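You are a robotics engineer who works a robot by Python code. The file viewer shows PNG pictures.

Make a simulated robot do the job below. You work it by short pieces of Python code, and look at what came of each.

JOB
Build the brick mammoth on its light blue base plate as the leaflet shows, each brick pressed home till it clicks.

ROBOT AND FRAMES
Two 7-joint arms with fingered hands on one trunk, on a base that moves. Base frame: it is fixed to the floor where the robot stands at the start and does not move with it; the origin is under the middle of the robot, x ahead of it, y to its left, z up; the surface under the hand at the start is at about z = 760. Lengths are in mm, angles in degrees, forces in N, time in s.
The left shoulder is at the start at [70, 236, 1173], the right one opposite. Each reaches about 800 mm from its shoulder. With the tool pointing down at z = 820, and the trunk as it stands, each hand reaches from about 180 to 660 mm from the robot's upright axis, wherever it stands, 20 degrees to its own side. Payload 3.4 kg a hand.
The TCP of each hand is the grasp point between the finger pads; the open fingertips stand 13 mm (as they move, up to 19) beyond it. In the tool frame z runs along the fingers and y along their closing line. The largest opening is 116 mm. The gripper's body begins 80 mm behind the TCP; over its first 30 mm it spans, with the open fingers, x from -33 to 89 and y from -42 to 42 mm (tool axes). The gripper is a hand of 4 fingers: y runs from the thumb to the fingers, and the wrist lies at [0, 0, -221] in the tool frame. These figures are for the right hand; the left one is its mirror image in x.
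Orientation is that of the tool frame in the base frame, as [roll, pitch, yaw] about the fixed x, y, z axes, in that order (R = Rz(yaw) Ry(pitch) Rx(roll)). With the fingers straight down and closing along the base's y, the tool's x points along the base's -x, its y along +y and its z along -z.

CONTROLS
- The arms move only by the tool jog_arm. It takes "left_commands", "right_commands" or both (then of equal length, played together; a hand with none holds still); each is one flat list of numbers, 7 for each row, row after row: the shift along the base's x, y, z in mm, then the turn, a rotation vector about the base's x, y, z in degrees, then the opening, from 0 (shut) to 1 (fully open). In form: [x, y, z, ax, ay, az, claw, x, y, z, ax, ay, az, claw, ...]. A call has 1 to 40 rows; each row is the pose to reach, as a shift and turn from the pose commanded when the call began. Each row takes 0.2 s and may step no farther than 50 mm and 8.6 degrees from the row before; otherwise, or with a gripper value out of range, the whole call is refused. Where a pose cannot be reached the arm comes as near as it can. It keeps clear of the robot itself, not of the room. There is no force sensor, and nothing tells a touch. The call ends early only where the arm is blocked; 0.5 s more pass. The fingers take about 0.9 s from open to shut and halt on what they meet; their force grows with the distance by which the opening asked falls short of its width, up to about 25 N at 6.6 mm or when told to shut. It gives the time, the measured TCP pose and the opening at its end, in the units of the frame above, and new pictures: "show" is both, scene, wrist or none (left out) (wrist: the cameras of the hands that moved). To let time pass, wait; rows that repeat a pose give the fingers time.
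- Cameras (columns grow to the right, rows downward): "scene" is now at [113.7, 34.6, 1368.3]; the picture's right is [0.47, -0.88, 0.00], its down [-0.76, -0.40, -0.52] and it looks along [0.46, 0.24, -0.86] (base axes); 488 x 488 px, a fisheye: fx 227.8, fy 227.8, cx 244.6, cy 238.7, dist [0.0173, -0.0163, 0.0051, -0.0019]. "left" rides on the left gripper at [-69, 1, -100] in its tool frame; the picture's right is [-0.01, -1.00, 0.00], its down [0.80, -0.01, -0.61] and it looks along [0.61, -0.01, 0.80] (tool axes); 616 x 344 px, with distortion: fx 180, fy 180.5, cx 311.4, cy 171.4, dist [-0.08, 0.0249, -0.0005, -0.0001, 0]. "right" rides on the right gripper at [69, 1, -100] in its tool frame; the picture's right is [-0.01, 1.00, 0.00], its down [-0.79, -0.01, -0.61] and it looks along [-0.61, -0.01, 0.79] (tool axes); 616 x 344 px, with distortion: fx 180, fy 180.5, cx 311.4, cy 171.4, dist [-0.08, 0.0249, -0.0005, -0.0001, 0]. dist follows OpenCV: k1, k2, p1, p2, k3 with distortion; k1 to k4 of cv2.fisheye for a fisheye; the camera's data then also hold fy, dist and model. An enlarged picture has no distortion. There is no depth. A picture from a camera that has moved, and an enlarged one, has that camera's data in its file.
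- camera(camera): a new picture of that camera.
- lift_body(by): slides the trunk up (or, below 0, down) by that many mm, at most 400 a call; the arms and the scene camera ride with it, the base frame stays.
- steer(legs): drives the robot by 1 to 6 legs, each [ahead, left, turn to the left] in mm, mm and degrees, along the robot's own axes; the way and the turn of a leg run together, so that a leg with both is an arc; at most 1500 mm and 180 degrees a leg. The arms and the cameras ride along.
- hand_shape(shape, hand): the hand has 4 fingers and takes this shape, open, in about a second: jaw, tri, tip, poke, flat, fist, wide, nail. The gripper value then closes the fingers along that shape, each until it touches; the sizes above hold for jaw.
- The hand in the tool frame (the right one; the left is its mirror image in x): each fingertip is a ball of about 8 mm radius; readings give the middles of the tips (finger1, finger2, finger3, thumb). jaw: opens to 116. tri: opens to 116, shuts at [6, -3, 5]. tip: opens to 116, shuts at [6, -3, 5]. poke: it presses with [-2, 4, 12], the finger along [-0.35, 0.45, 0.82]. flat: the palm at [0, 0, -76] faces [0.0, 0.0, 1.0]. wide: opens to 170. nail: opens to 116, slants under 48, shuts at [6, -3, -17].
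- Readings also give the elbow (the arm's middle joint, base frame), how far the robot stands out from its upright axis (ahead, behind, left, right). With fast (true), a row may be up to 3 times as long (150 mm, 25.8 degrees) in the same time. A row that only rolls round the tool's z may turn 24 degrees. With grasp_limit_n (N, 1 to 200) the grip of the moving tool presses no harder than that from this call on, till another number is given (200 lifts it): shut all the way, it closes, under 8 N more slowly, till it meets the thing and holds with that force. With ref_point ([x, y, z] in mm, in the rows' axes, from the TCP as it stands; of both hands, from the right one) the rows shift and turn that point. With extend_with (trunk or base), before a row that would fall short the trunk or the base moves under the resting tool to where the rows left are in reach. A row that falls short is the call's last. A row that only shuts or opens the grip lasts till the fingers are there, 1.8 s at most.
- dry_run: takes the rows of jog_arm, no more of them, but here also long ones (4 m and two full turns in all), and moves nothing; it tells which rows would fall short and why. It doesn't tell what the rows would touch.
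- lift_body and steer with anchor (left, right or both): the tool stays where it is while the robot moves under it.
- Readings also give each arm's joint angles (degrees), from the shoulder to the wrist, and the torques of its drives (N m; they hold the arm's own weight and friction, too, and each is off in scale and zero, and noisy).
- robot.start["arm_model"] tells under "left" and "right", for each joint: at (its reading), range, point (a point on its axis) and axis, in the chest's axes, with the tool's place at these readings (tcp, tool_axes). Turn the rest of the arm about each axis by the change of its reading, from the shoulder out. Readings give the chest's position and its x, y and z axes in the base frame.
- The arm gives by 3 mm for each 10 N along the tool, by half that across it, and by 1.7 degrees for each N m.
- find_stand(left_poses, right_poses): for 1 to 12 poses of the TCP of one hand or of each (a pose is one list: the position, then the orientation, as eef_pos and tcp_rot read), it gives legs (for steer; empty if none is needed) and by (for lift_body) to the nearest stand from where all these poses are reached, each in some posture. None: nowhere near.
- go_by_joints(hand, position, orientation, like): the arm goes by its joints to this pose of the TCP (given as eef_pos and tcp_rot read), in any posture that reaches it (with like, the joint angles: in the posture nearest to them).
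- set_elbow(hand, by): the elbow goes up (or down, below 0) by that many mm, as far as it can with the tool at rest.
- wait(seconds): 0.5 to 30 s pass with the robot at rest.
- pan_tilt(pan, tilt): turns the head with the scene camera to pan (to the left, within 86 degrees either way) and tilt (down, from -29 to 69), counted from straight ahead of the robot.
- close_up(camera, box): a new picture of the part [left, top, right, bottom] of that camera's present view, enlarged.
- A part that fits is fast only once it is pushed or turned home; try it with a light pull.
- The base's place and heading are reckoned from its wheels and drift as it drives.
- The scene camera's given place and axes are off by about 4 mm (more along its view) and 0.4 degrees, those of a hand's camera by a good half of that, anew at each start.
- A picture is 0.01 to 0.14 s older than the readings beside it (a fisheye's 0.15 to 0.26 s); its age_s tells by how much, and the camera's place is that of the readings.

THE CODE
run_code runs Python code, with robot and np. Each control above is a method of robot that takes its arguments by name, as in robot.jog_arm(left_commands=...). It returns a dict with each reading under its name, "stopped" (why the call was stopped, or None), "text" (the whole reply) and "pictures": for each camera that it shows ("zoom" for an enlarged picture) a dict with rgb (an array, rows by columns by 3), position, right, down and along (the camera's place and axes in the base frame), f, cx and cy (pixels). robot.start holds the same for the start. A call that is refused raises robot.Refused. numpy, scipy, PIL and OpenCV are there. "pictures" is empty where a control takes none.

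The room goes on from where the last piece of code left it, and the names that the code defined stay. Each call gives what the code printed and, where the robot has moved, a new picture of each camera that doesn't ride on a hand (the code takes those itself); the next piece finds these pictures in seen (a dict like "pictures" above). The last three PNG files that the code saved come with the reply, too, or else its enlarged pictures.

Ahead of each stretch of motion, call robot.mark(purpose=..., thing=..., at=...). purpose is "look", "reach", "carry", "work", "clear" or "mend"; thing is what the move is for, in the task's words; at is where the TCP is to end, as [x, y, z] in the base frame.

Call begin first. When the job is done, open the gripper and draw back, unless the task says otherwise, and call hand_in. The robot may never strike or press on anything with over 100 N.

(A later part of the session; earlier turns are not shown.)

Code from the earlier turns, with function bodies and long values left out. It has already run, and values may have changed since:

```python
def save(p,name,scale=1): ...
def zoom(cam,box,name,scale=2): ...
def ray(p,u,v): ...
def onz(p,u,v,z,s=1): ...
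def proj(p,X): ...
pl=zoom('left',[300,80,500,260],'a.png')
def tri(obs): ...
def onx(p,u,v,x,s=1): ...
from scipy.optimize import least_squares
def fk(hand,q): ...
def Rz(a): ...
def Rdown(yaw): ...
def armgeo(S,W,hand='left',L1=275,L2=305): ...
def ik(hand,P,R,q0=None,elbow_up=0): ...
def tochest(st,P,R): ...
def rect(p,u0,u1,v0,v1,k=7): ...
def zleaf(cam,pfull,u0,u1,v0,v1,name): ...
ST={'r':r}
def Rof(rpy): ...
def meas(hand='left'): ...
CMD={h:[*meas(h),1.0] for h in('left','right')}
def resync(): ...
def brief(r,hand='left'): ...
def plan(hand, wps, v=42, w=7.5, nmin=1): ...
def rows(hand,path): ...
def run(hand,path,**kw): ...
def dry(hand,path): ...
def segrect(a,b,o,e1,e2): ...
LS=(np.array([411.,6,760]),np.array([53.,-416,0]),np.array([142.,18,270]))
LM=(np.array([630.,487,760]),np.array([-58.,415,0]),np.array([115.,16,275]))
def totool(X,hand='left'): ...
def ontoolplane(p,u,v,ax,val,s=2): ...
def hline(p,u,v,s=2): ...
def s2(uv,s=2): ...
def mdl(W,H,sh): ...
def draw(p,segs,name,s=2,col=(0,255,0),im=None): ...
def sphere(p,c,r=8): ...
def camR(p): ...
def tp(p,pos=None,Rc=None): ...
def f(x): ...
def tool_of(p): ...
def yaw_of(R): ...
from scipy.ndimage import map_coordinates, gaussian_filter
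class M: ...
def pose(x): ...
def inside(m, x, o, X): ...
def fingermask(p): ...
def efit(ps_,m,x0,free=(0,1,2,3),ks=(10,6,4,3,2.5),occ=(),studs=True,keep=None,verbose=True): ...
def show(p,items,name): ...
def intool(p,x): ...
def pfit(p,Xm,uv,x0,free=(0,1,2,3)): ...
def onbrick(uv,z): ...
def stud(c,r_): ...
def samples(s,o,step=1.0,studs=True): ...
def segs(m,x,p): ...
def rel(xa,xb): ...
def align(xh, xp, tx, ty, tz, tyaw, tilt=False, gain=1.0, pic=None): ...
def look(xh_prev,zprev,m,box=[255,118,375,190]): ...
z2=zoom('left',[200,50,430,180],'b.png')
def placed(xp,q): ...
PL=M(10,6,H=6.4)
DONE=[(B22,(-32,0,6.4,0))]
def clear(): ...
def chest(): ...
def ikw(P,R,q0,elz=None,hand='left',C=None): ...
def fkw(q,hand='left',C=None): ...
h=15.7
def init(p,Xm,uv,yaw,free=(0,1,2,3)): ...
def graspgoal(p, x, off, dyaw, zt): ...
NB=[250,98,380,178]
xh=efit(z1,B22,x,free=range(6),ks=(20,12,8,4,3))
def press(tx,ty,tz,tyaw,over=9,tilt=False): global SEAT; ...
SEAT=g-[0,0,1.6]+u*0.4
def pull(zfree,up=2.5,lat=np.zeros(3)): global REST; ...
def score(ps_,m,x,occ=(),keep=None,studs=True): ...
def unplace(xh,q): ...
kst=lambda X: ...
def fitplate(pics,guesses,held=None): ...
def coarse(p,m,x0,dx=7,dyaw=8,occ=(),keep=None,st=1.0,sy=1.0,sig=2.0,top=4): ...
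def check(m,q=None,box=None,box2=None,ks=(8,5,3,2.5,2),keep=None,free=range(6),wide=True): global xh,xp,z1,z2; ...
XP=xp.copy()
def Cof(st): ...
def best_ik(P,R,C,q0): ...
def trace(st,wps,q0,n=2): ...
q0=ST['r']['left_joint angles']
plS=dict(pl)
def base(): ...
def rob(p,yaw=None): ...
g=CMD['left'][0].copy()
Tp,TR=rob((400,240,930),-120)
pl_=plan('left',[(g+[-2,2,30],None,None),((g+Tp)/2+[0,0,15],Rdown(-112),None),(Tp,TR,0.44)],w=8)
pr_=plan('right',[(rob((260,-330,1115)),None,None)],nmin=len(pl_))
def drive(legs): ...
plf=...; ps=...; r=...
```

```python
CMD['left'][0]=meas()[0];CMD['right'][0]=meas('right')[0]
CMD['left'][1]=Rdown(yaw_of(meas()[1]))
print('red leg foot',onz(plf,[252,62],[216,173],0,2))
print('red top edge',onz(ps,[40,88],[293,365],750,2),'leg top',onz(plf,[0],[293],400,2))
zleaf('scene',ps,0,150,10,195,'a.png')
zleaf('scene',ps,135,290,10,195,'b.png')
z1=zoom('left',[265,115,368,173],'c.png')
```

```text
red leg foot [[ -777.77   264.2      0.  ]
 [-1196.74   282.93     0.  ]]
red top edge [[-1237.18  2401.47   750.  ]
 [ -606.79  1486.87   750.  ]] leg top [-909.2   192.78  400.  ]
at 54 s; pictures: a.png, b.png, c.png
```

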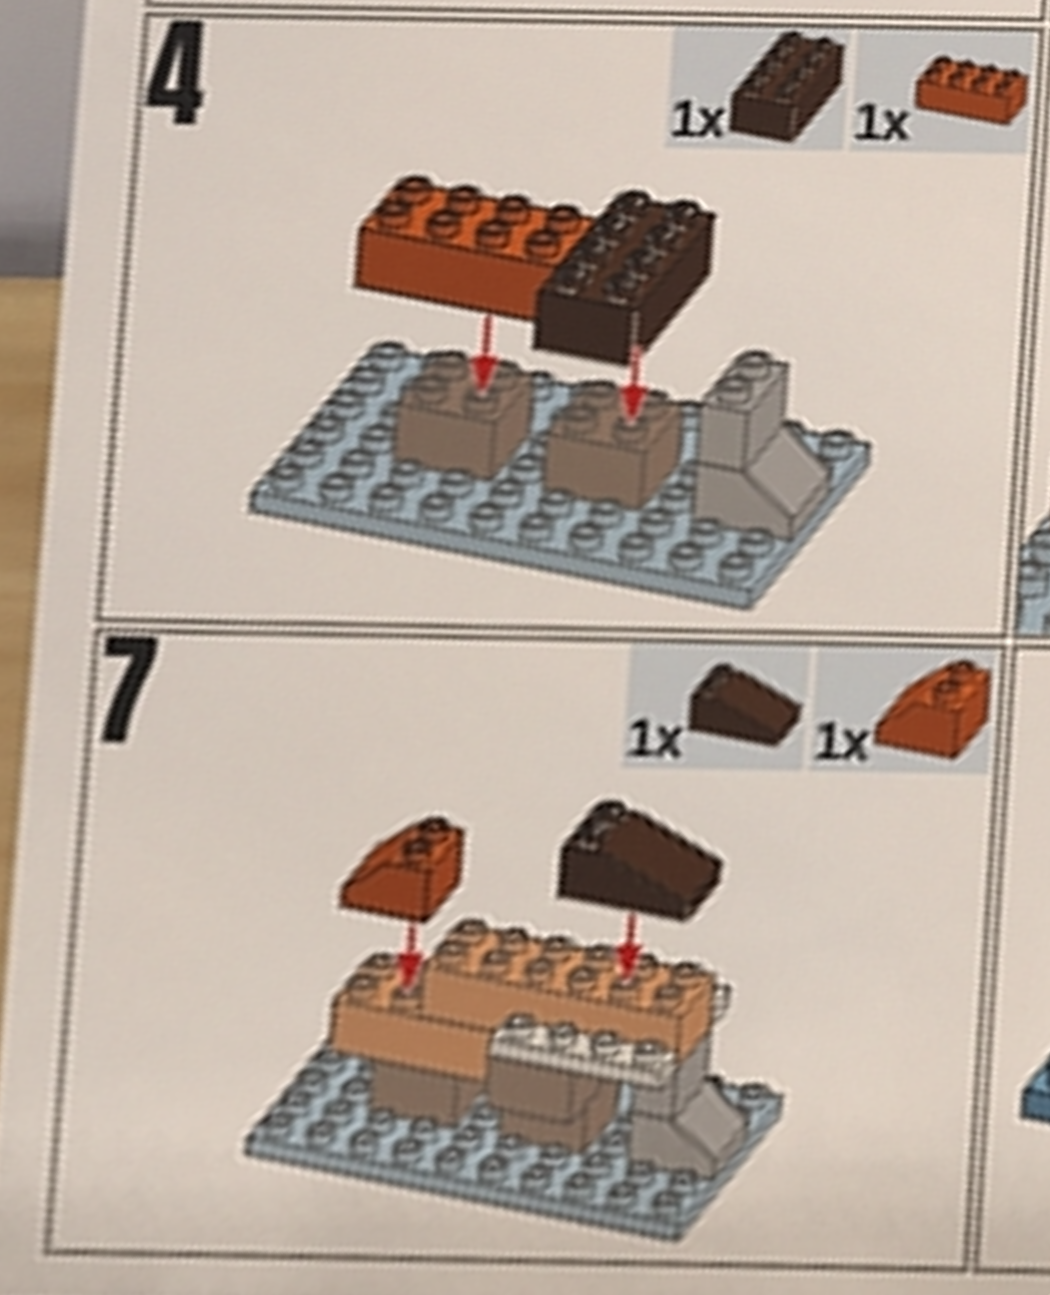

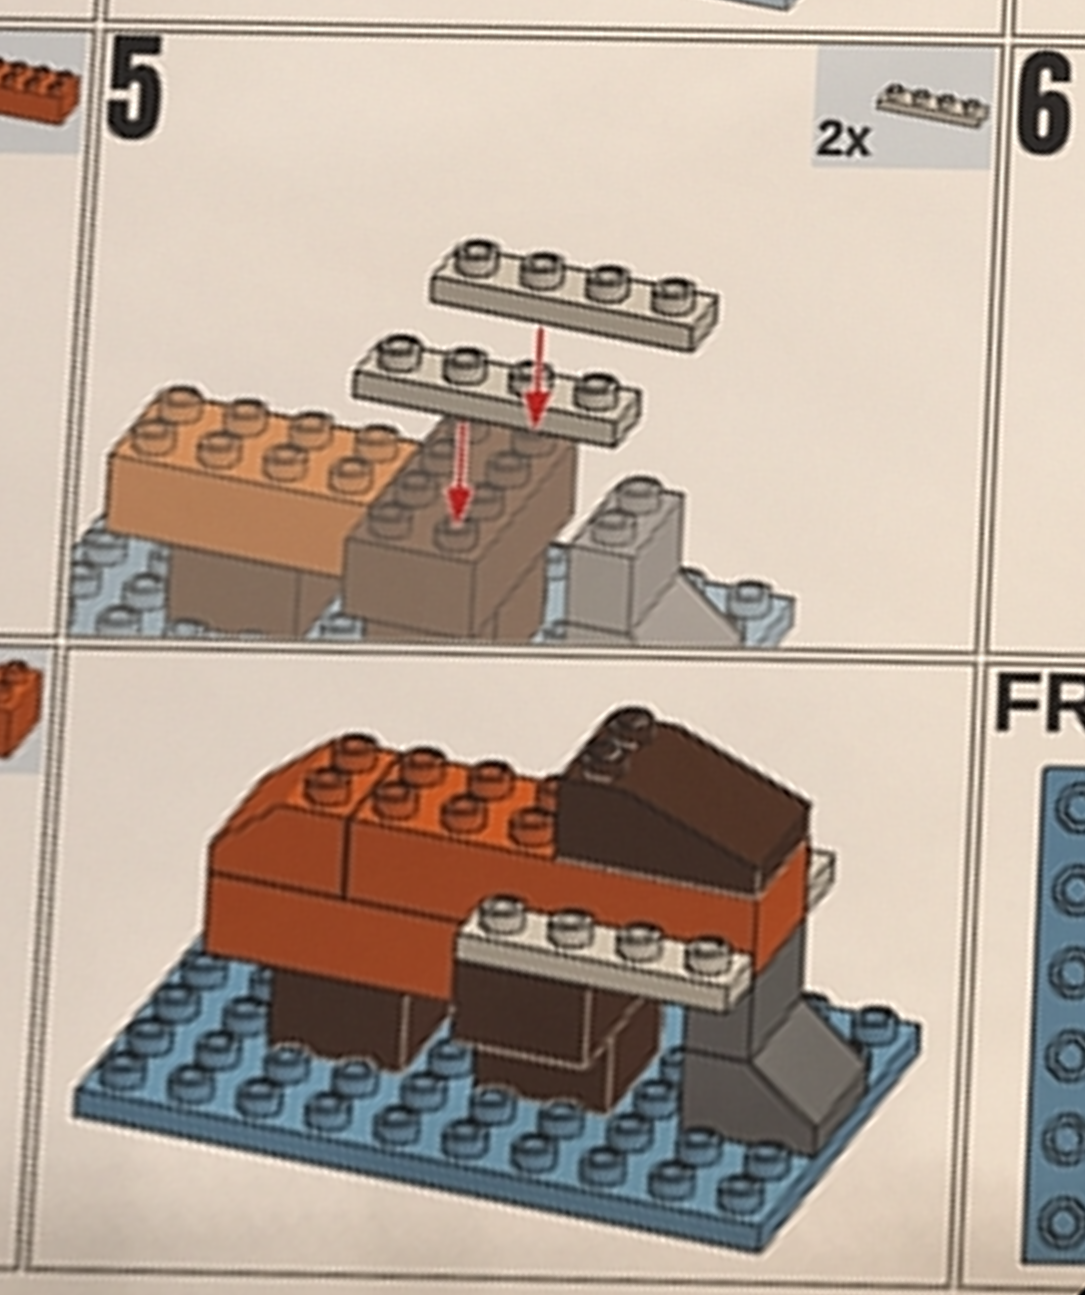

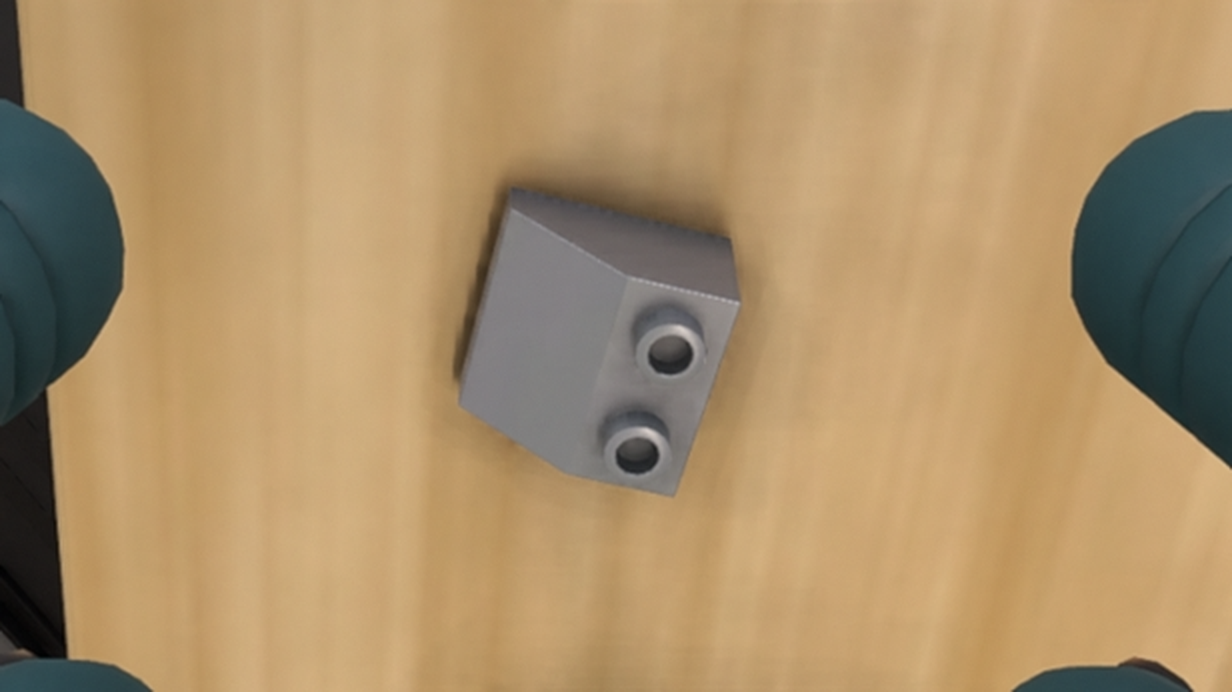

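```python
x=init(z1,[(-h,-h,19.2),(-h,-h,0),(h,-h,0),(0,-h,19.2),(-h,h,19.2),(-8,-8,23.5),(-8,8,23.5)],[(740,302),(731,239),(513,187),(627,276),(675,496),(670,353),(637,454)],178)
for lip in (4,5,5.5,6,6.4):
    m=M(2,2,slope=True,lip=lip);t,R=pose(x);print(lip,(proj(z1,np.array([(h,-h,lip),(h,h,lip)])@R.T+t)+.5)*2-.5)
```

```text
pfit [276.36 642.77 756.42 176.97   0.     0.  ] max 0.8
4 [[512.89 199.26]
 [462.   394.05]]
5 [[512.8  202.4 ]
 [461.78 397.5 ]]
5.5 [[512.75 203.97]
 [461.67 399.23]]
6 [[512.7  205.55]
 [461.56 400.97]]
6.4 [[512.67 206.81]
 [461.48 402.36]]
at 54 s; pictures: none, as the robot has not moved
```

```python
S22=M(2,2,slope=True,lip=6.4);S23=M(3,2,slope=True,lip=6.4)
x=efit(z1,S22,x,ks=(3,2.5,2));intool(z1,x)
def snap(p,x,z=760.3):
    o=np.array(p['position']);x=x.copy();c=x[:3]+[0,0,15];x[:3]=o+(c-o)*(z+15-o[2])/(c[2]-o[2])-[0,0,15];return x
print(snap(z1,x))
xs=(x+snap(z1,x))/2
g,Rg=graspgoal(z1,xs,(19-2.5,0),0,20.0);print(g,yaw_of(Rg))
g0=CMD['left'][0]
path=plan('left',[(g+[0,12,70],Rdown(yaw_of(Rg)+18),0.43),(g+[0,0,28],Rg,None),(g,None,None)],v=36,w=8)
dry('left',path)
r=run('left',path)
def refit(m,x,box,name='a.png',dx=4,dyaw=3,keep=None):
    z=zoom('left',box,name);x=x.copy();x[4:]=0
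    c=[efit(z,m,g,ks=(10,6,4,3,2),verbose=False,keep=keep) for g in coarse(z,m,x,dx=dx,dyaw=dyaw,st=.7,sig=3,top=2,keep=keep)]+[efit(z,m,x,ks=(24,14,8,4,3,2),verbose=False,keep=keep)]
    sc=[score(z,m,a,keep=keep) for a in c];x=c[int(np.argmax(sc))];print('part',x,np.array(sc));intool(z,x);show(z,[(m,x)],name);return z,x
z1,x=refit(S22,xs,NB)
```

```text
fit [275.58 644.76 760.33 177.13   0.     0.  ] n 263 mad 0.21
 in tool [ 71.11  -4.01 169.26] rel yaw/tilt [-103.56   -0.09   -0.18]
[275.59 644.74 760.3  177.13   0.     0.  ]
[257.41 646.83 781.31] 177.13612541845154
15 rows: every row is in reach
left fingertips at the last pose, as now bent (base frame): [[278.0, 678.0, 776.0], [240.0, 680.0, 777.0], [237.0, 614.0, 777.0], [273.0, 611.0, 777.0]]
t 57.4 stopped None pos [259.1, 646.3, 780.4] rot [-179.8, -0.1, 177.0] w 50.0
 q [64.4, 57.0, -96.1, 121.1, -116.9, 74.2, -64.7] elbow [-8.2, 760.7, 1095.1] chest [112.7, 273.3, 1174.7] base [115.5, 272.8, 40.2]
 tq [8.78, 1.0, 3.9, 2.18, -0.1, -0.05, 0.03] tips [[-19.2, 33.4, 5.0], [19.1, 33.2, 4.0], [18.8, -33.1, 4.4], [-18.7, -34.3, 5.0]]
part [274.53 641.09 761.36 176.9    0.     0.  ] [0.8 0.8 0.8]
 in tool [-17.77  -1.25  18.51] rel yaw/tilt [-0.05 -0.06 -0.22]
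at 57 s; pictures: scene, a.png
```

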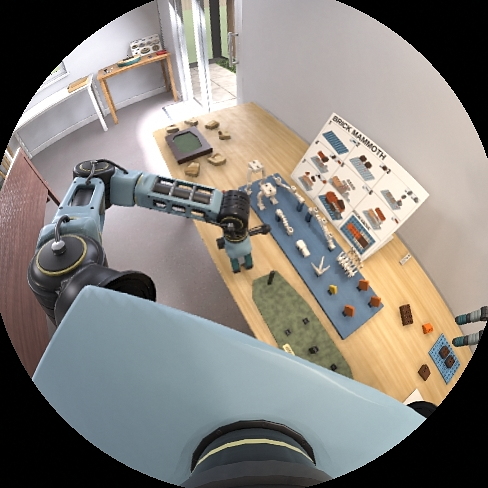

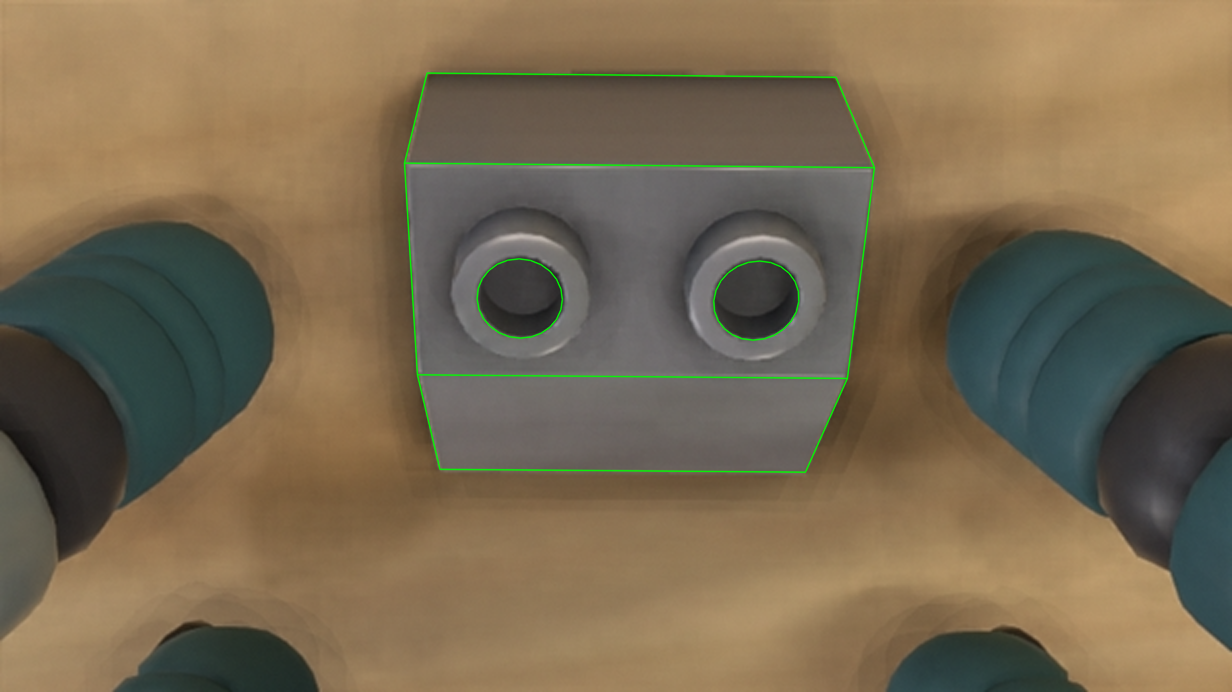

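```python
def close_on(m,x,want,box,pre=0.34,claw=0.0,hold=2,keep=None,dyaw=0,**kw):
    global z1,xh
    Pt,Rt=tool_of(z1);g,Rg,_=CMD['left']
    d=x[:3]-Rt@np.array(want,float)-Pt
    Rg=Rz(((x[3]+dyaw-yaw_of(Rt)+180)%360-180))@Rg
    print('centre by',d);g=g+d
    r=run('left',[(g,Rg,pre),(g,Rg,claw)]+[(g,Rg,claw)]*hold,**kw)
    z=zoom('left',box,'a.png')
    c=[efit(z,m,a,free=range(6),ks=k,verbose=False,keep=keep) for a in [x]+coarse(z,m,x,dx=3,dyaw=3,st=.7,sig=3,top=2,keep=keep) for k in((24,14,8,4,3,2),(10,6,4,3,2))]
    sc=[score(z,m,a,keep=keep) for a in c];xh=c[int(np.argmax(sc))];z1=z
    print('part',xh,np.array(sc));intool(z,xh);show(z,[(m,xh)],'a.png')
close_on(S22,x,(-16.5,0.6,19.3),NB)
```

```text
centre by [ 1.17 -1.91  0.8 ]
t 59.4 stopped None pos [259.3, 644.7, 782.0] rot [-179.9, 0.0, 177.2] w 24.6
 q [64.4, 56.8, -96.0, 121.3, -117.0, 74.5, -64.3] elbow [-8.6, 760.6, 1096.5] chest [112.8, 273.3, 1174.7] base [115.5, 272.8, 40.2]
 tq [8.4, 1.25, 3.89, 2.54, -0.02, -0.07, 0.02] tips [[-18.6, 21.9, 3.2], [19.3, 8.9, 1.5], [19.1, -9.3, 1.4], [-17.6, -20.5, 3.7]]
part [274.9  642.62 762.12 176.85  -0.2   -0.12] [0.73 0.73 0.73 0.73 0.73 0.73]
 in tool [-16.78   0.82  18.46] rel yaw/tilt [-0.14 -0.15 -0.36]
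at 59 s; pictures: scene, a.png
```

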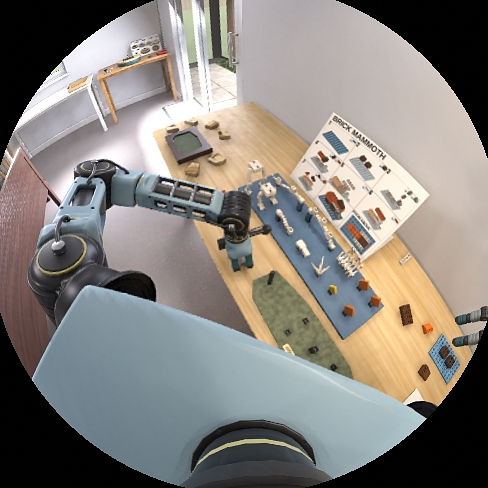

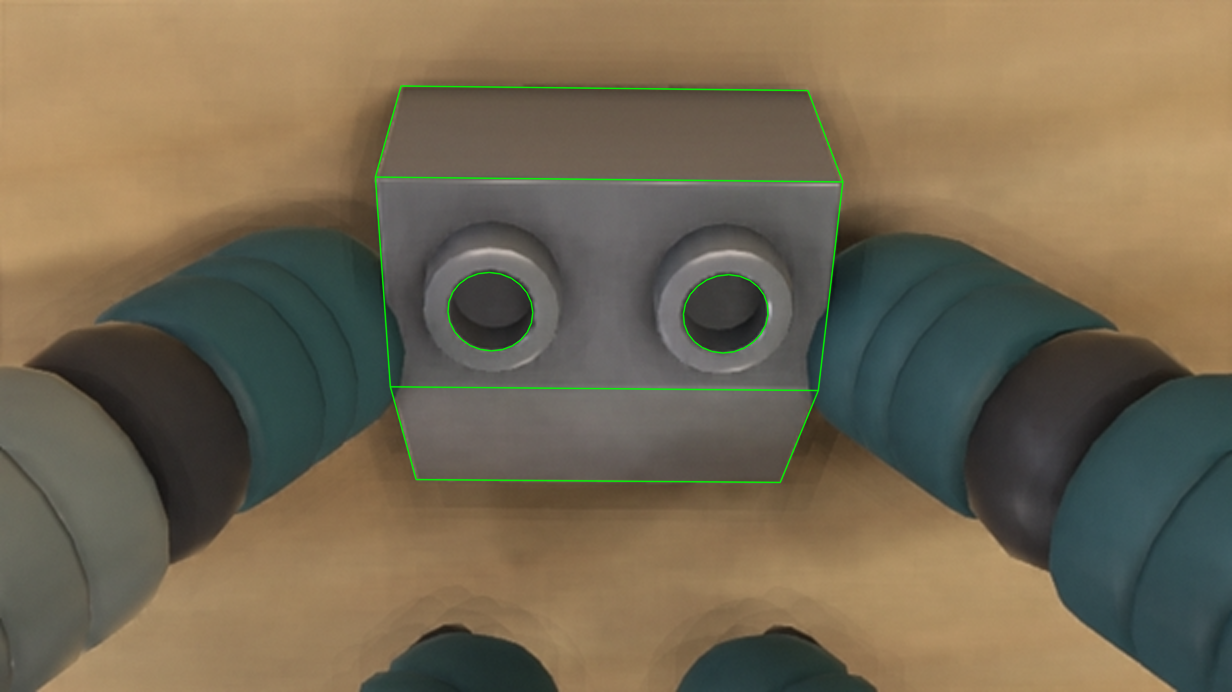

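```python
def arc_to(st):
    b=base();dth=st[2]-b[2];d=Rz(-(b[2]+dth/2))@np.array([st[0]-b[0],st[1]-b[1],0])
    k=np.sinc(np.radians(dth/2)/np.pi);return [d[0]/k,d[1]/k,dth]
def arc_check(leg,Tl=None):
    b=base();b3=np.array([b[0],b[1],0]);out=[]
    Pl,Rl=meas() if Tl is None else Tl;Pr,Rr=meas('right')
    loc=lambda X:Rz(-b[2])@(np.array(X)-b3)
    pts=dict(l=loc(Pl),lw=loc(Pl+[0,0,221]),lc=loc(Pl+Rl@[-80,0,-100]),r=loc(Pr-[0,0,13]),le=loc(ST['r']['left_elbow']),re=loc(ST['r']['right_elbow']))
    for t in np.linspace(0,1,13):
        dth=leg[2]*t;o=b3+Rz(b[2]+dth/2)@np.array([leg[0],leg[1],0])*t*np.sinc(np.radians(dth/2)/np.pi);Rb=Rz(b[2]+dth)
        W={k:o+Rb@v for k,v in pts.items()};col=[o+Rb@np.array([-57,s*105,0]) for s in(-1,1)]
        out.append([min(275-.124*c[1]-c[0] for c in col),segrect(W['l'],W['lw'],*LM),segrect(W['lc'],W['lc'],*LM),segrect(W['l'],W['lw'],*LS),segrect(W['lc'],W['lc'],*LS),segrect(W['r'],W['r'],*LS),W['re'][1]-(-486-.128*(990-W['re'][0]))])
    print('min: column, hand-mam, cam-mam, hand-steg, cam-steg, right-steg, relbow-wall',np.min(out,0).round(0))
P2=(212,70,-25);L2=(112,270,40)
robot.mark(purpose='carry',thing='grey slope brick (trunk)',at=[766,-47,785])
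g0=CMD['left'][0].copy();Tp,TR=rob((400,240,930),-105)
path=plan('left',[(g0+[0,0,35],None,None),(g0+[-2,25,105],Rdown(-130),None),(Tp,TR,None)],w=8)
leg=arc_to(P2);print(leg);arc_check(leg,(Tp,TR));dry('left',path)
```

```text
[np.float64(72.6897439890905), np.float64(-225.76704484081202), np.float64(-65.2)]
min: column, hand-mam, cam-mam, hand-steg, cam-steg, right-steg, relbow-wall [ 47. 124. 108. 155. 234.  77. 192.]
17 rows: every row is in reach
left fingertips at the last pose, as now bent (base frame): [[238.0, 721.0, 926.0], [267.0, 693.0, 928.0], [283.0, 701.0, 928.0], [277.0, 739.0, 926.0]]
at 59 s; pictures: scene
```

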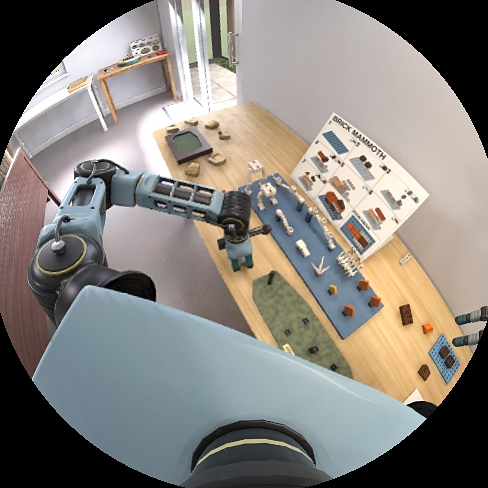

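```python
def drive(legs):
    b0=base();r=robot.steer(legs=[[float(v) for v in l] for l in legs]);ST['r']=r
    for hnd in CMD:
        P,R=meas(hnd);D=Rz(yaw_of(R)-yaw_of(CMD[hnd][1]));CMD[hnd][0]=P;CMD[hnd][1]=D@CMD[hnd][1]
    brief(r);return r
r=run('left',path)
r=drive([leg])
plf=robot.camera(camera='left')['pictures']['left']; save(plf,'l.png',2)
z1,xh=look(xh,z1,S22,NB);xh=efit(z1,S22,xh,free=range(6),ks=(8,5,3,2));intool(z1,xh)
c=proj(plf,[XP[:3]])[0];print(c)
```

```text
t 63.3 stopped None pos [265.6, 712.9, 929.8] rot [-179.9, 0.0, -64.8] w 23.6
 q [75.6, 65.0, -78.6, 121.8, -96.1, 91.5, 40.8] elbow [-34.7, 767.1, 1149.7] chest [113.5, 273.6, 1175.7] base [115.5, 272.8, 40.2]
 tq [8.76, 0.4, 4.88, 0.62, -0.11, -0.01, 0.0] tips [[-18.7, 21.4, 4.4], [19.3, 5.0, 0.3], [19.2, -4.2, 0.0], [-18.0, -19.5, 3.5]]
t 66.7 stopped None pos [673.4, 113.8, 931.1] rot [-179.9, -0.1, -130.3] w 23.5
 q [75.6, 65.0, -78.6, 121.7, -96.2, 91.5, 40.8] elbow [596.7, 410.3, 1144.1] chest [211.8, 68.8, 1175.6] base [209.6, 73.4, -24.8]
 tq [8.54, 0.35, 4.91, 0.88, -0.1, -0.15, -0.05] tips [[-18.7, 21.4, 4.4], [19.3, 5.0, 0.3], [19.2, -4.2, 0.0], [-18.0, -19.5, 3.5]]
fit [ 685.04  123.35  910.5  -130.68    0.8    -0.71] n 216 mad 0.23
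 in tool [-16.59   0.61  18.35] rel yaw/tilt [-0.39 -0.57  0.71]
[386.86 105.1 ]
at 67 s; pictures: scene, l.png, a.png
```

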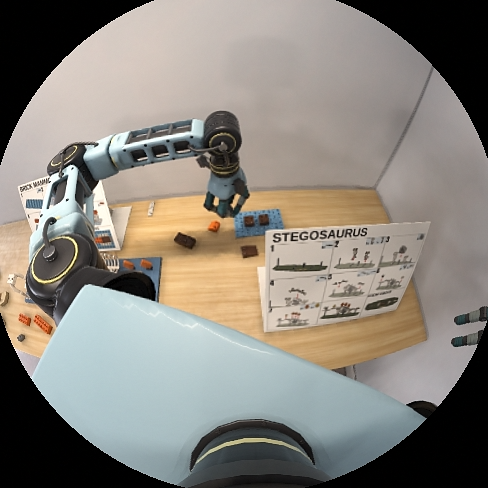

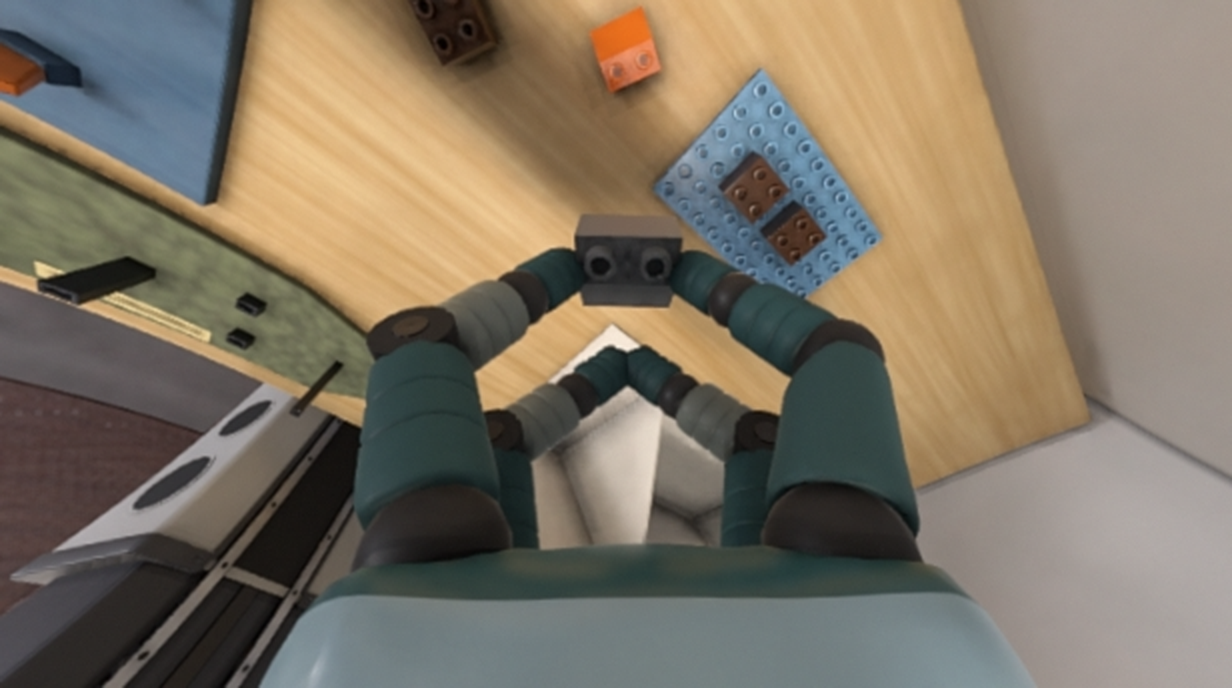

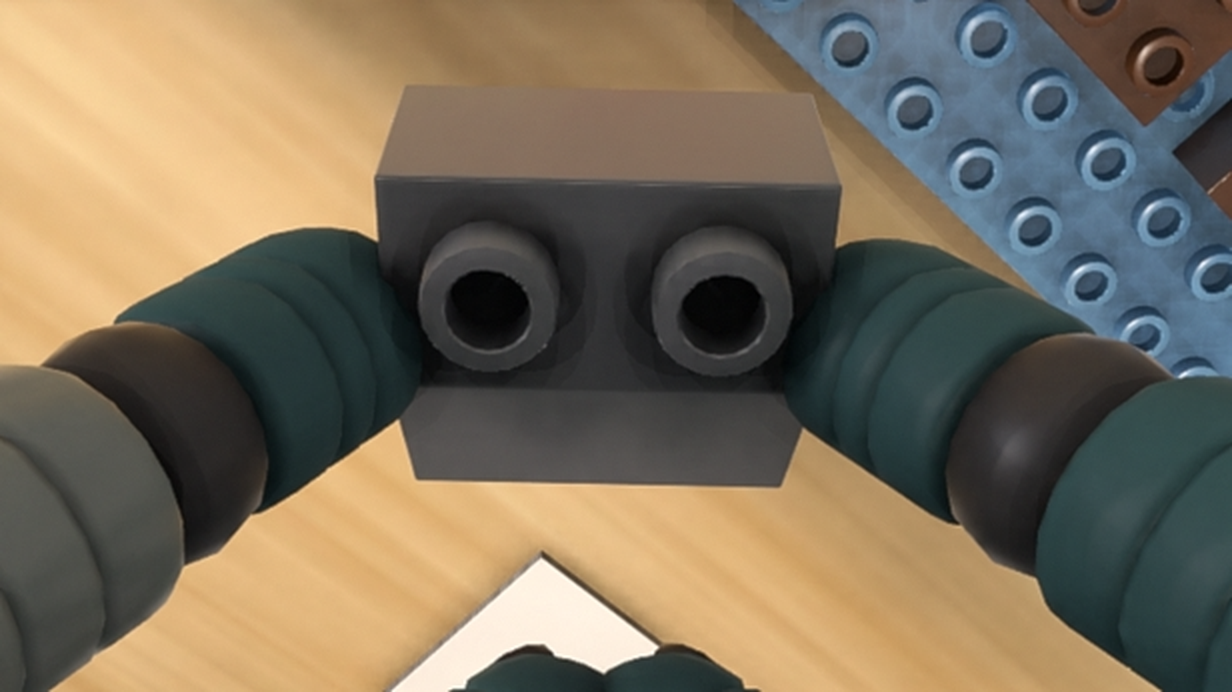

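```python
def findplate(guess,dx=9,held=None):
    pf=robot.camera(camera='left')['pictures']['left'];t,R=pose(guess)
    c=proj(pf,np.array([(a,b,8) for a in(-88,88) for b in(-56,56)])@R.T+t)
    box=[int(max(0,c[:,0].min())),int(max(0,c[:,1].min())),int(min(616,c[:,0].max())),int(min(344,c[:,1].max()))]
    z=zoom('left',box,'b.png');g=guess.copy();g[2]=760.3;g[4:]=0
    oc=([held] if held else [])+[(mm,placed(g,q)) for mm,q in DONE]
    best=None
    for a in coarse(z,PL,g,dx=dx,dyaw=4,occ=oc,keep=lambda X:X[:,2]>6,top=3,sig=1.5):
        oc=([held] if held else [])+[(mm,placed(a,q)) for mm,q in DONE]
        x=efit(z,PL,a,ks=(4,3,2,2),occ=oc,keep=kst,verbose=False);sc=score(z,PL,x,oc,kst)
        if best is None or sc>best[0]: best=(sc,x)
    x=best[1];print('plate',x,'score %.2f'%best[0]);show(z,[(PL,x)]+[(mm,placed(x,q)) for mm,q in DONE],'b.png');return x
xp=findplate(XP,held=(S22,xh))
g,Rg=align(xh,xp,64,0,14.5,0,tilt=True)
g0=CMD['left'][0]
path=plan('left',[(g+[-12,22,55],Rdown(yaw_of(Rg)-6),None),(g+[0,0,18],Rg,None),(g,None,None)],v=36,w=8)
dry('left',path)
```

```text
plate [751.86  30.1  759.02 -80.73   0.     0.  ] score 0.99
shift [  91.02 -159.81 -137.2 ] turn [ 0.93  0.59 49.94]
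9 rows: every row is in reach
left fingertips at the last pose, as now bent (base frame): [[741.0, -32.0, 789.0], [764.0, -67.0, 793.0], [774.0, -65.0, 793.0], [782.0, -26.0, 790.0]]
at 67 s; pictures: scene, b.png
```

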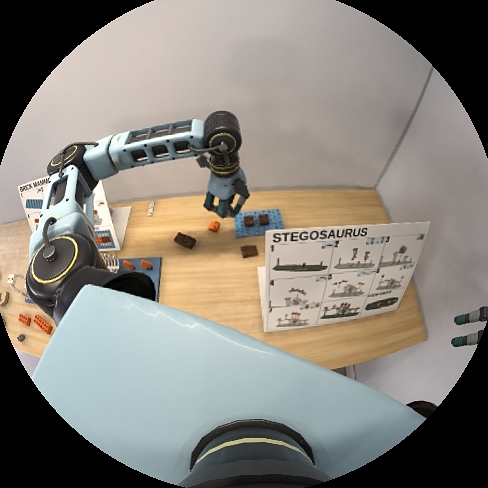

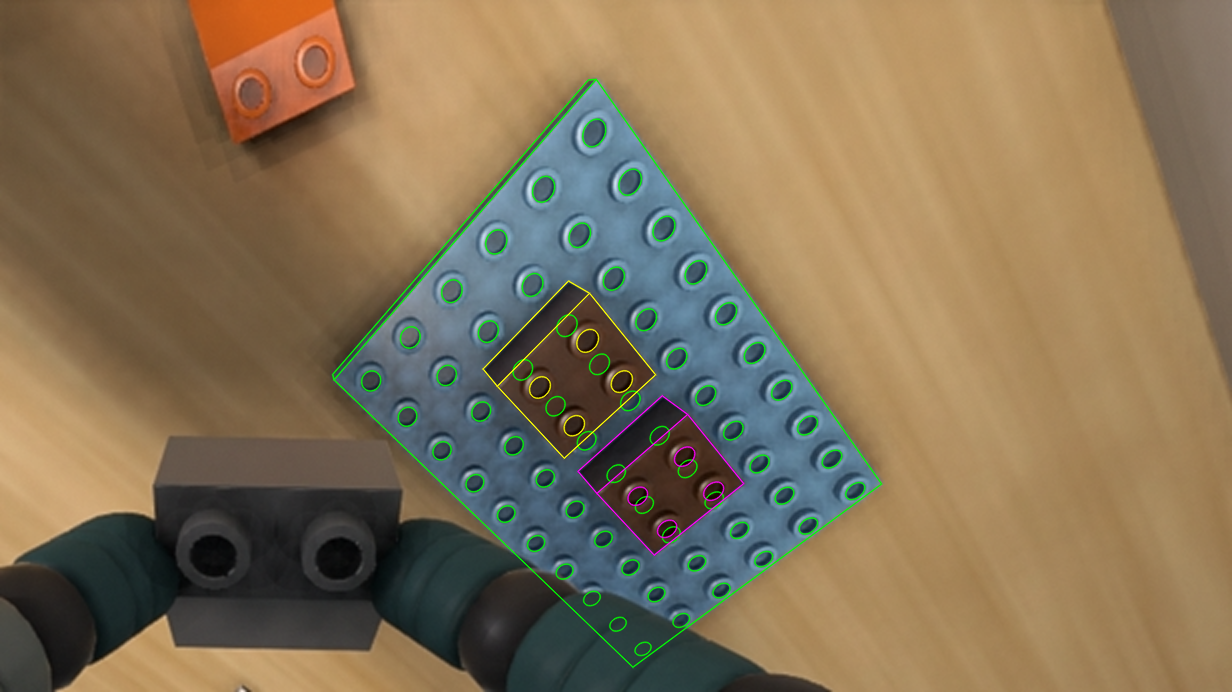

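```python
r=run('left',path)
Q=(64,0,6.4,0)
check(S22,Q)
```

```text
t 69.0 stopped None pos [766.0, -47.8, 792.8] rot [179.3, 0.7, -80.2] w 23.5
 q [67.7, 21.4, -83.1, 63.5, -107.6, 80.2, 77.1] elbow [628.0, 216.6, 1079.1] chest [211.4, 67.2, 1175.7] base [209.7, 73.4, -24.8]
 tq [12.88, -0.07, 3.95, 2.01, -0.13, -0.07, 0.06] tips [[-18.7, 21.4, 4.4], [19.3, 5.0, 0.3], [19.2, -4.2, 0.0], [-18.0, -19.5, 3.5]]
Traceback (most recent call last):
  File "code71", line 4, in <module>
    check(S22,Q)
    ~~~~~^^^^^^^
  File "code59", line 26, in check
    c=[efit(z1,m,g,free=free,ks=k,keep=keep,verbose=False) for g,k in((x0,ks),(x0,(20,12)+ks),(xh,(20,12)+ks))]
       ~~~~^^^^^^^^^^^^^^^^^^^^^^^^^^^^^^^^^^^^^^^^^^^^^^^
  File "code26", line 71, in efit
    s=least_squares(f,x[free],loss='cauchy',f_scale=max(.5,k/5),x_scale=1,diff_step=None);x[free]=s.x
  File "code26", line 70, in f
    return np.concatenate([((proj(p,X@R.T+t)-q)*n).sum(1)*w for p,X,q,n,w in D])
           ~~~~~~~~~~~~~~^^^^^^^^^^^^^^^^^^^^^^^^^^^^^^^^^^^^^^^^^^^^^^^^^^^^^^^
ValueError: need at least one array to concatenate
at 69 s; pictures: scene, a.png, b.png
```

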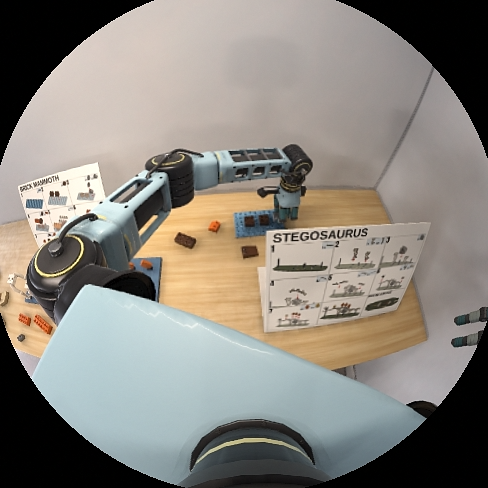

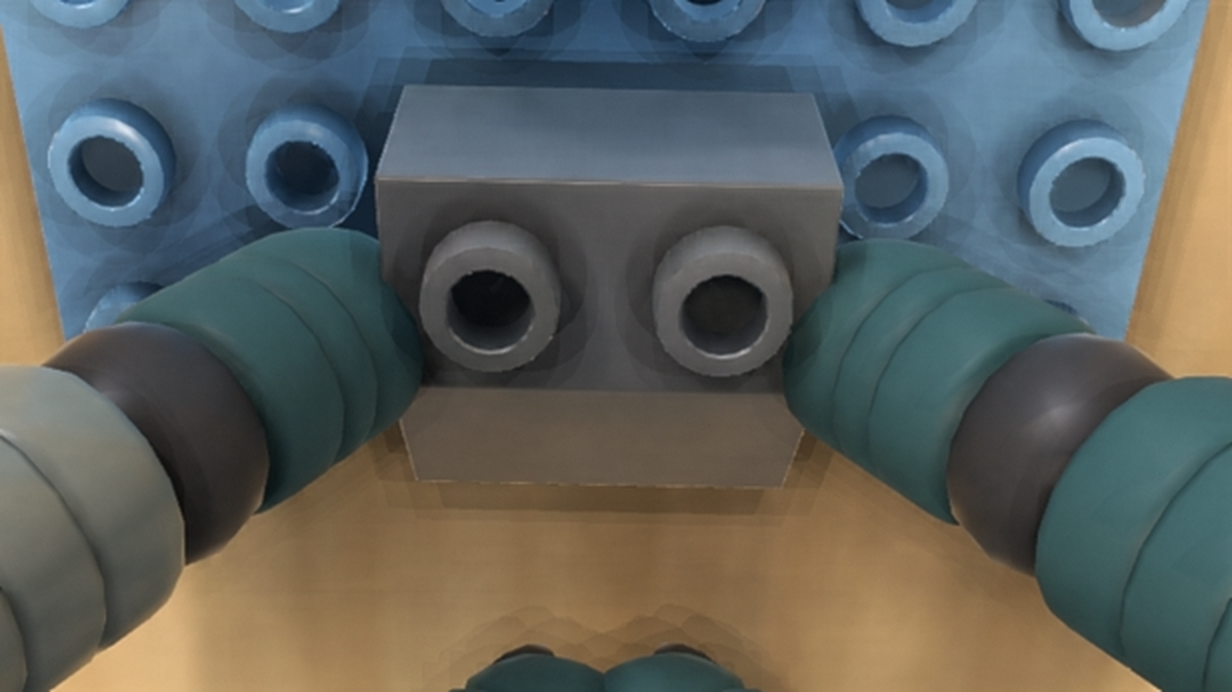

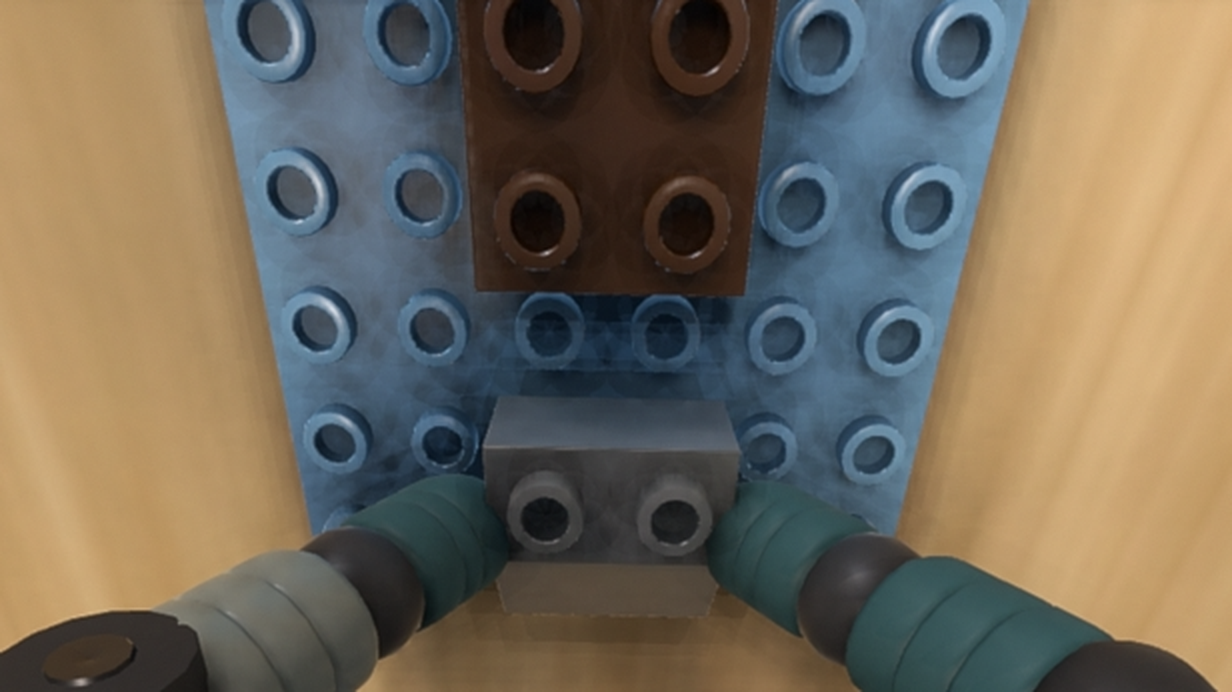

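```python
_efit=efit
def efit(ps_,m,x0,**kw):
    try: return _efit(ps_,m,x0,**kw)
    except ValueError: return np.array(list(x0)+[0]*(6-len(x0)),float)
_score=score
def score(*a,**k):
    with np.errstate(all='ignore'):
        import warnings
        with warnings.catch_warnings():
            warnings.simplefilter('ignore');s=_score(*a,**k)
    return 0 if not np.isfinite(s) else s
def fromtool(p,t,yaw=0):
    Pt,Rt=tool_of(p);return np.r_[Pt+Rt@np.array(t,float),yaw_of(Rt)+yaw,0,0]
xh=fromtool(z1,(-16.59,0.61,18.35),-0.4)
check(S22,Q)
```

```text
plate [753.67  30.3  760.47 -80.69   0.    -0.13] score 0.89
part [764.67 -32.03 774.35 -80.67   0.14  -0.14] score [0.81 0.81 0.81]
 in tool [-16.92   0.6   17.58] rel yaw/tilt [-0.46 -0.63  0.64]
REL [63.32  0.77 13.74] [ 0.02 -0.01  0.14]
at 69 s; pictures: a.png, b.png
```

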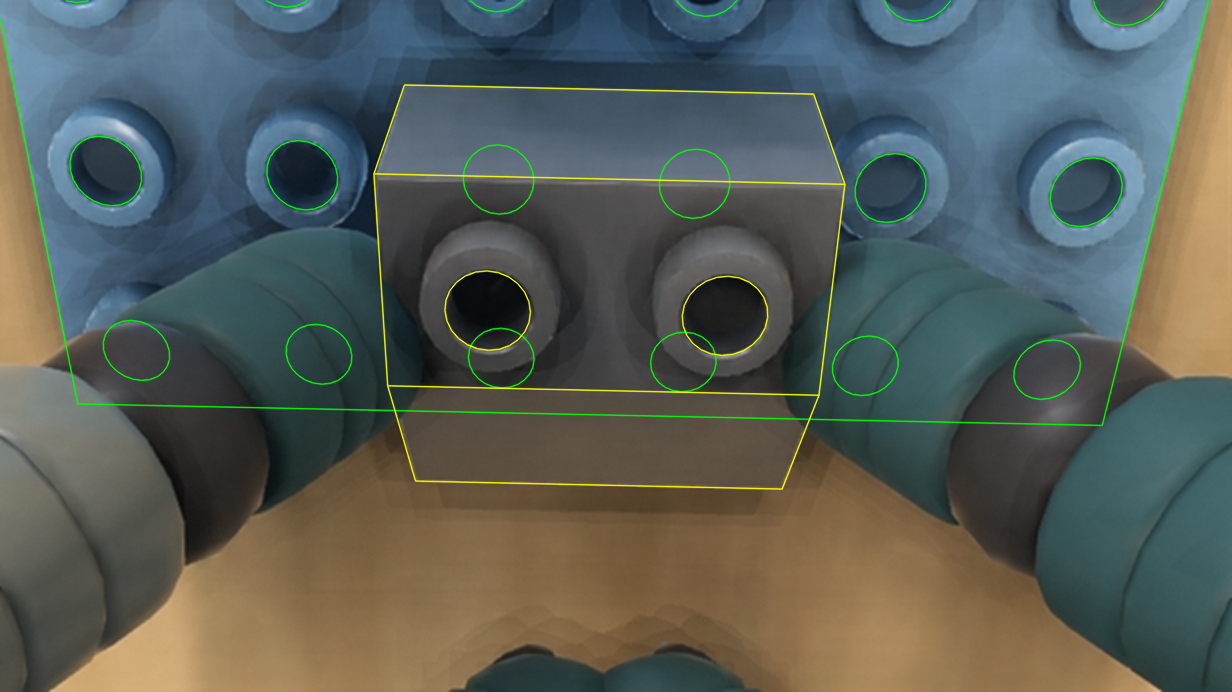

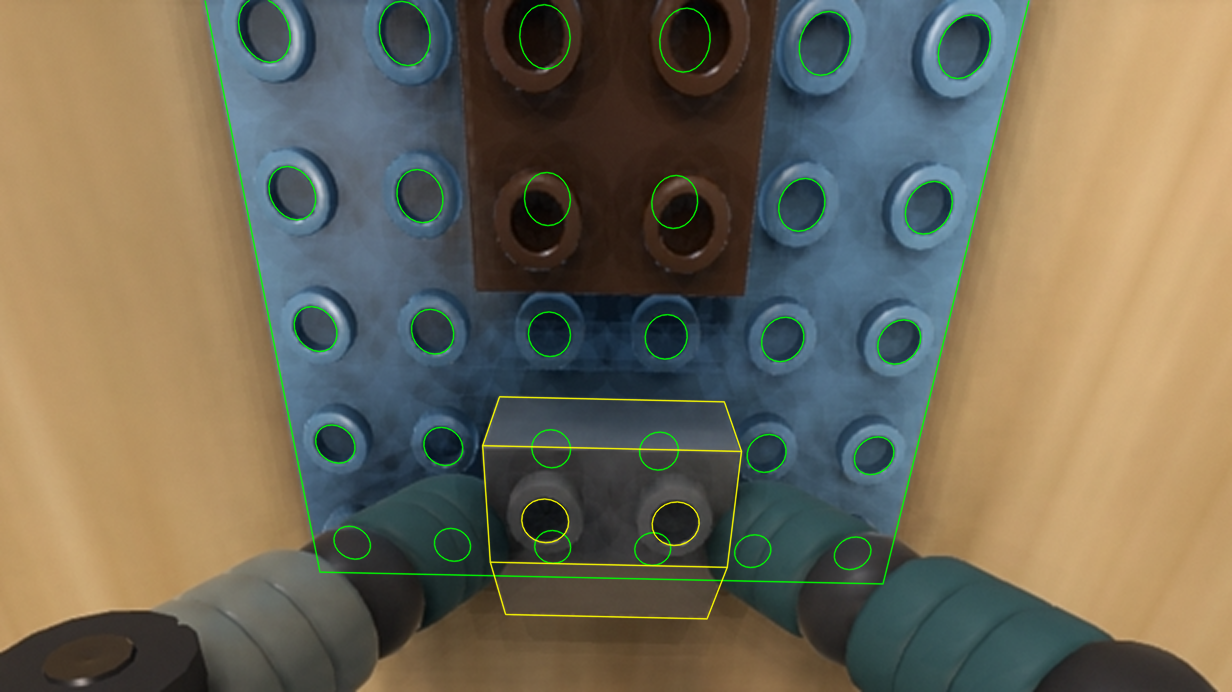

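```python
xm=pfit(z1,[(-h,-h,0),(-h,h,0),(-h,-h,19.2),(-h,h,19.2),(h,-h,6.4),(h,h,6.4),(-8,-8,23.5),(-8,8,23.5)],[(405,85),(812,93),(376,177),(841,186),(416,480),(781,488),(487,310),(722,314)],xh,range(6));intool(z1,xm);print(rel(xm,xp))
import inspect
src_np_log=np.log
def _efit(ps_,m,x0,free=(0,1,2,3),ks=(10,6,4,3,2.5),occ=(),studs=True,keep=None,verbose=True):
    if isinstance(ps_,dict): ps_=[ps_]
    x=np.array(list(x0)+[0]*(6-len(x0)),float);free=list(free)
    ims=[gaussian_filter(p['rgb'].astype(float),(0.6,0.6,0)) for p in ps_];fm=[fingermask(p) for p in ps_]
    for k in ks:
        t,R=pose(x);D=[]
        for p,im,mk in zip(ps_,ims,fm):
            o=np.array(p['position']);X,T=m.samples((o-t)@R,studs=studs);Xw=X@R.T+t
            uv=proj(p,Xw);tt=proj(p,Xw+0.1*T@R.T)-uv;tt/=np.linalg.norm(tt,axis=1,keepdims=True)+1e-9;n=np.stack([-tt[:,1],tt[:,0]],1)
            H,W=im.shape[:2];ok=(uv[:,0]>k+2)&(uv[:,0]<W-k-3)&(uv[:,1]>k+2)&(uv[:,1]<H-k-3)
            ok&=~mk[np.clip(uv[:,1].astype(int),0,H-1),np.clip(uv[:,0].astype(int),0,W-1)]
            for mo,xo in occ: ok&=~inside(mo,xo,o,Xw)
            if keep is not None: ok&=keep(X)
            X,uv,n=X[ok],uv[ok],n[ok]
            if len(X)==0: continue
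            ss=np.arange(-k-.5,k+.51,.25);Q_=uv[:,None]+ss[None,:,None]*n[:,None]
            pr=np.stack([map_coordinates(im[...,c],[Q_[...,1],Q_[...,0]],order=1) for c in range(3)],-1)
            pr=pr/(pr.mean((1,2),keepdims=True)+25)
            g=np.linalg.norm(pr[:,4:]-pr[:,:-4],axis=2);sc=ss[2:-2]
            j=np.argmax(g*np.exp(-(sc/k)**2*.5),1);gm=g[np.arange(len(j)),j]
            good=(gm>0.03)&(j>0)&(j<len(sc)-1)
            D.append((p,X[good],(uv+sc[j][:,None]*n)[good],n[good],np.clip(gm[good]/.15,0,1)))
        def f(y):
            z=x.copy();z[free]=y;t,R=pose(z)
            return np.concatenate([((proj(p,X@R.T+t)-q)*n).sum(1)*w for p,X,q,n,w in D])
        s=least_squares(f,x[free],loss='cauchy',f_scale=max(.6,k/5),x_scale=1);x[free]=s.x
    if verbose: print('fit',x,'n',len(s.fun),'mad %.2f'%np.median(np.abs(s.fun)))
    return x
for g_ in (xm,xh):
    a=efit(z1,S22,g_,free=range(6),ks=(3,2.5,2,2));intool(z1,a)
b=fitplate([z1,z2],[xp],(S22,a));print(rel(a,b),rel(xm,b))
```

```text
pfit [764.74 -32.36 773.54 -80.55   0.27  -0.05] max 1.1
 in tool [-16.57   0.57  18.39] rel yaw/tilt [-0.34 -0.55  0.77]
(array([63.65,  0.79, 12.93]), array([0.14, 0.08, 0.26]))
fit [764.67 -32.05 774.28 -80.72   0.14  -0.09] n 210 mad 0.24
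 in tool [-16.89   0.6   17.65] rel yaw/tilt [-0.51 -0.58  0.64]
fit [764.67 -32.05 774.29 -80.72   0.15  -0.1 ] n 210 mad 0.25
 in tool [-16.89   0.6   17.64] rel yaw/tilt [-0.5  -0.59  0.65]
plate [753.66  30.32 760.54 -80.68   0.02  -0.12] score 0.89
(array([63.35,  0.78, 13.62]), array([-0.04,  0.02,  0.13])) (array([63.67,  0.79, 12.88]), array([0.13, 0.06, 0.25]))
at 69 s; pictures: none, as the robot has not moved
```

```python
def press(q,over=10,tilt=False,lean=(0,0),pre=1):
    global SEAT
    g,Rg=align(xh,xp,*q,tilt=tilt);SEAT=g.copy();Rp=pose(xp)[1];l=Rp@np.array([lean[0],lean[1],0])
    hz=rel(xh,xp)[0][2]-q[2]
    ds=[max(hz-0.8,5.6)]*pre+[3,0]+list(-np.linspace(0,over,int(np.ceil(over/3.4))+1)[1:])
    r=run('left',[(g+[0,0,d]+l*max(0,-d)/over,Rg,CMD['left'][2]) for d in ds]);print('cmd',CMD['left'][0],'seat',SEAT)
xh=(a+xm)/2;xp=b
robot.mark(purpose='work',thing='grey slope brick (trunk)',at=[765,-47,785])
press(Q,over=10,lean=(0.8,0.4))
check(S22,Q)
```

```text
shift [-0.7  -0.63 -6.85] turn [ 0.    0.   -0.05]
t 70.8 stopped None pos [764.0, -46.9, 784.9] rot [179.5, 1.0, -80.2] w 24.1
 q [67.2, 19.7, -83.5, 60.4, -107.9, 79.4, 76.1] elbow [624.6, 207.8, 1075.2] chest [207.8, 68.9, 1177.6] base [209.7, 73.5, -24.8]
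 tq [6.63, -2.69, 0.68, 1.1, 0.29, -1.61, -0.03] tips [[-18.5, 21.6, 2.7], [19.3, 5.0, 0.3], [19.2, -4.2, 0.0], [-17.9, -19.0, 3.1]]
cmd [764.24 -47.36 777.05] seat [763.72 -46.64 787.05]
plate [752.67  31.61 760.97 -80.75   0.12   0.13] score 0.88
part [763.02 -31.73 767.94 -80.72  -0.05  -0.59] score [0.77 0.77 0.36 0.77]
 in tool [-16.97   0.95  16.18] rel yaw/tilt [-0.5  -1.54  0.22]
REL [64.17  0.04  7.12] [ 0.03 -0.72 -0.17]
at 71 s; pictures: scene, a.png, b.png
```

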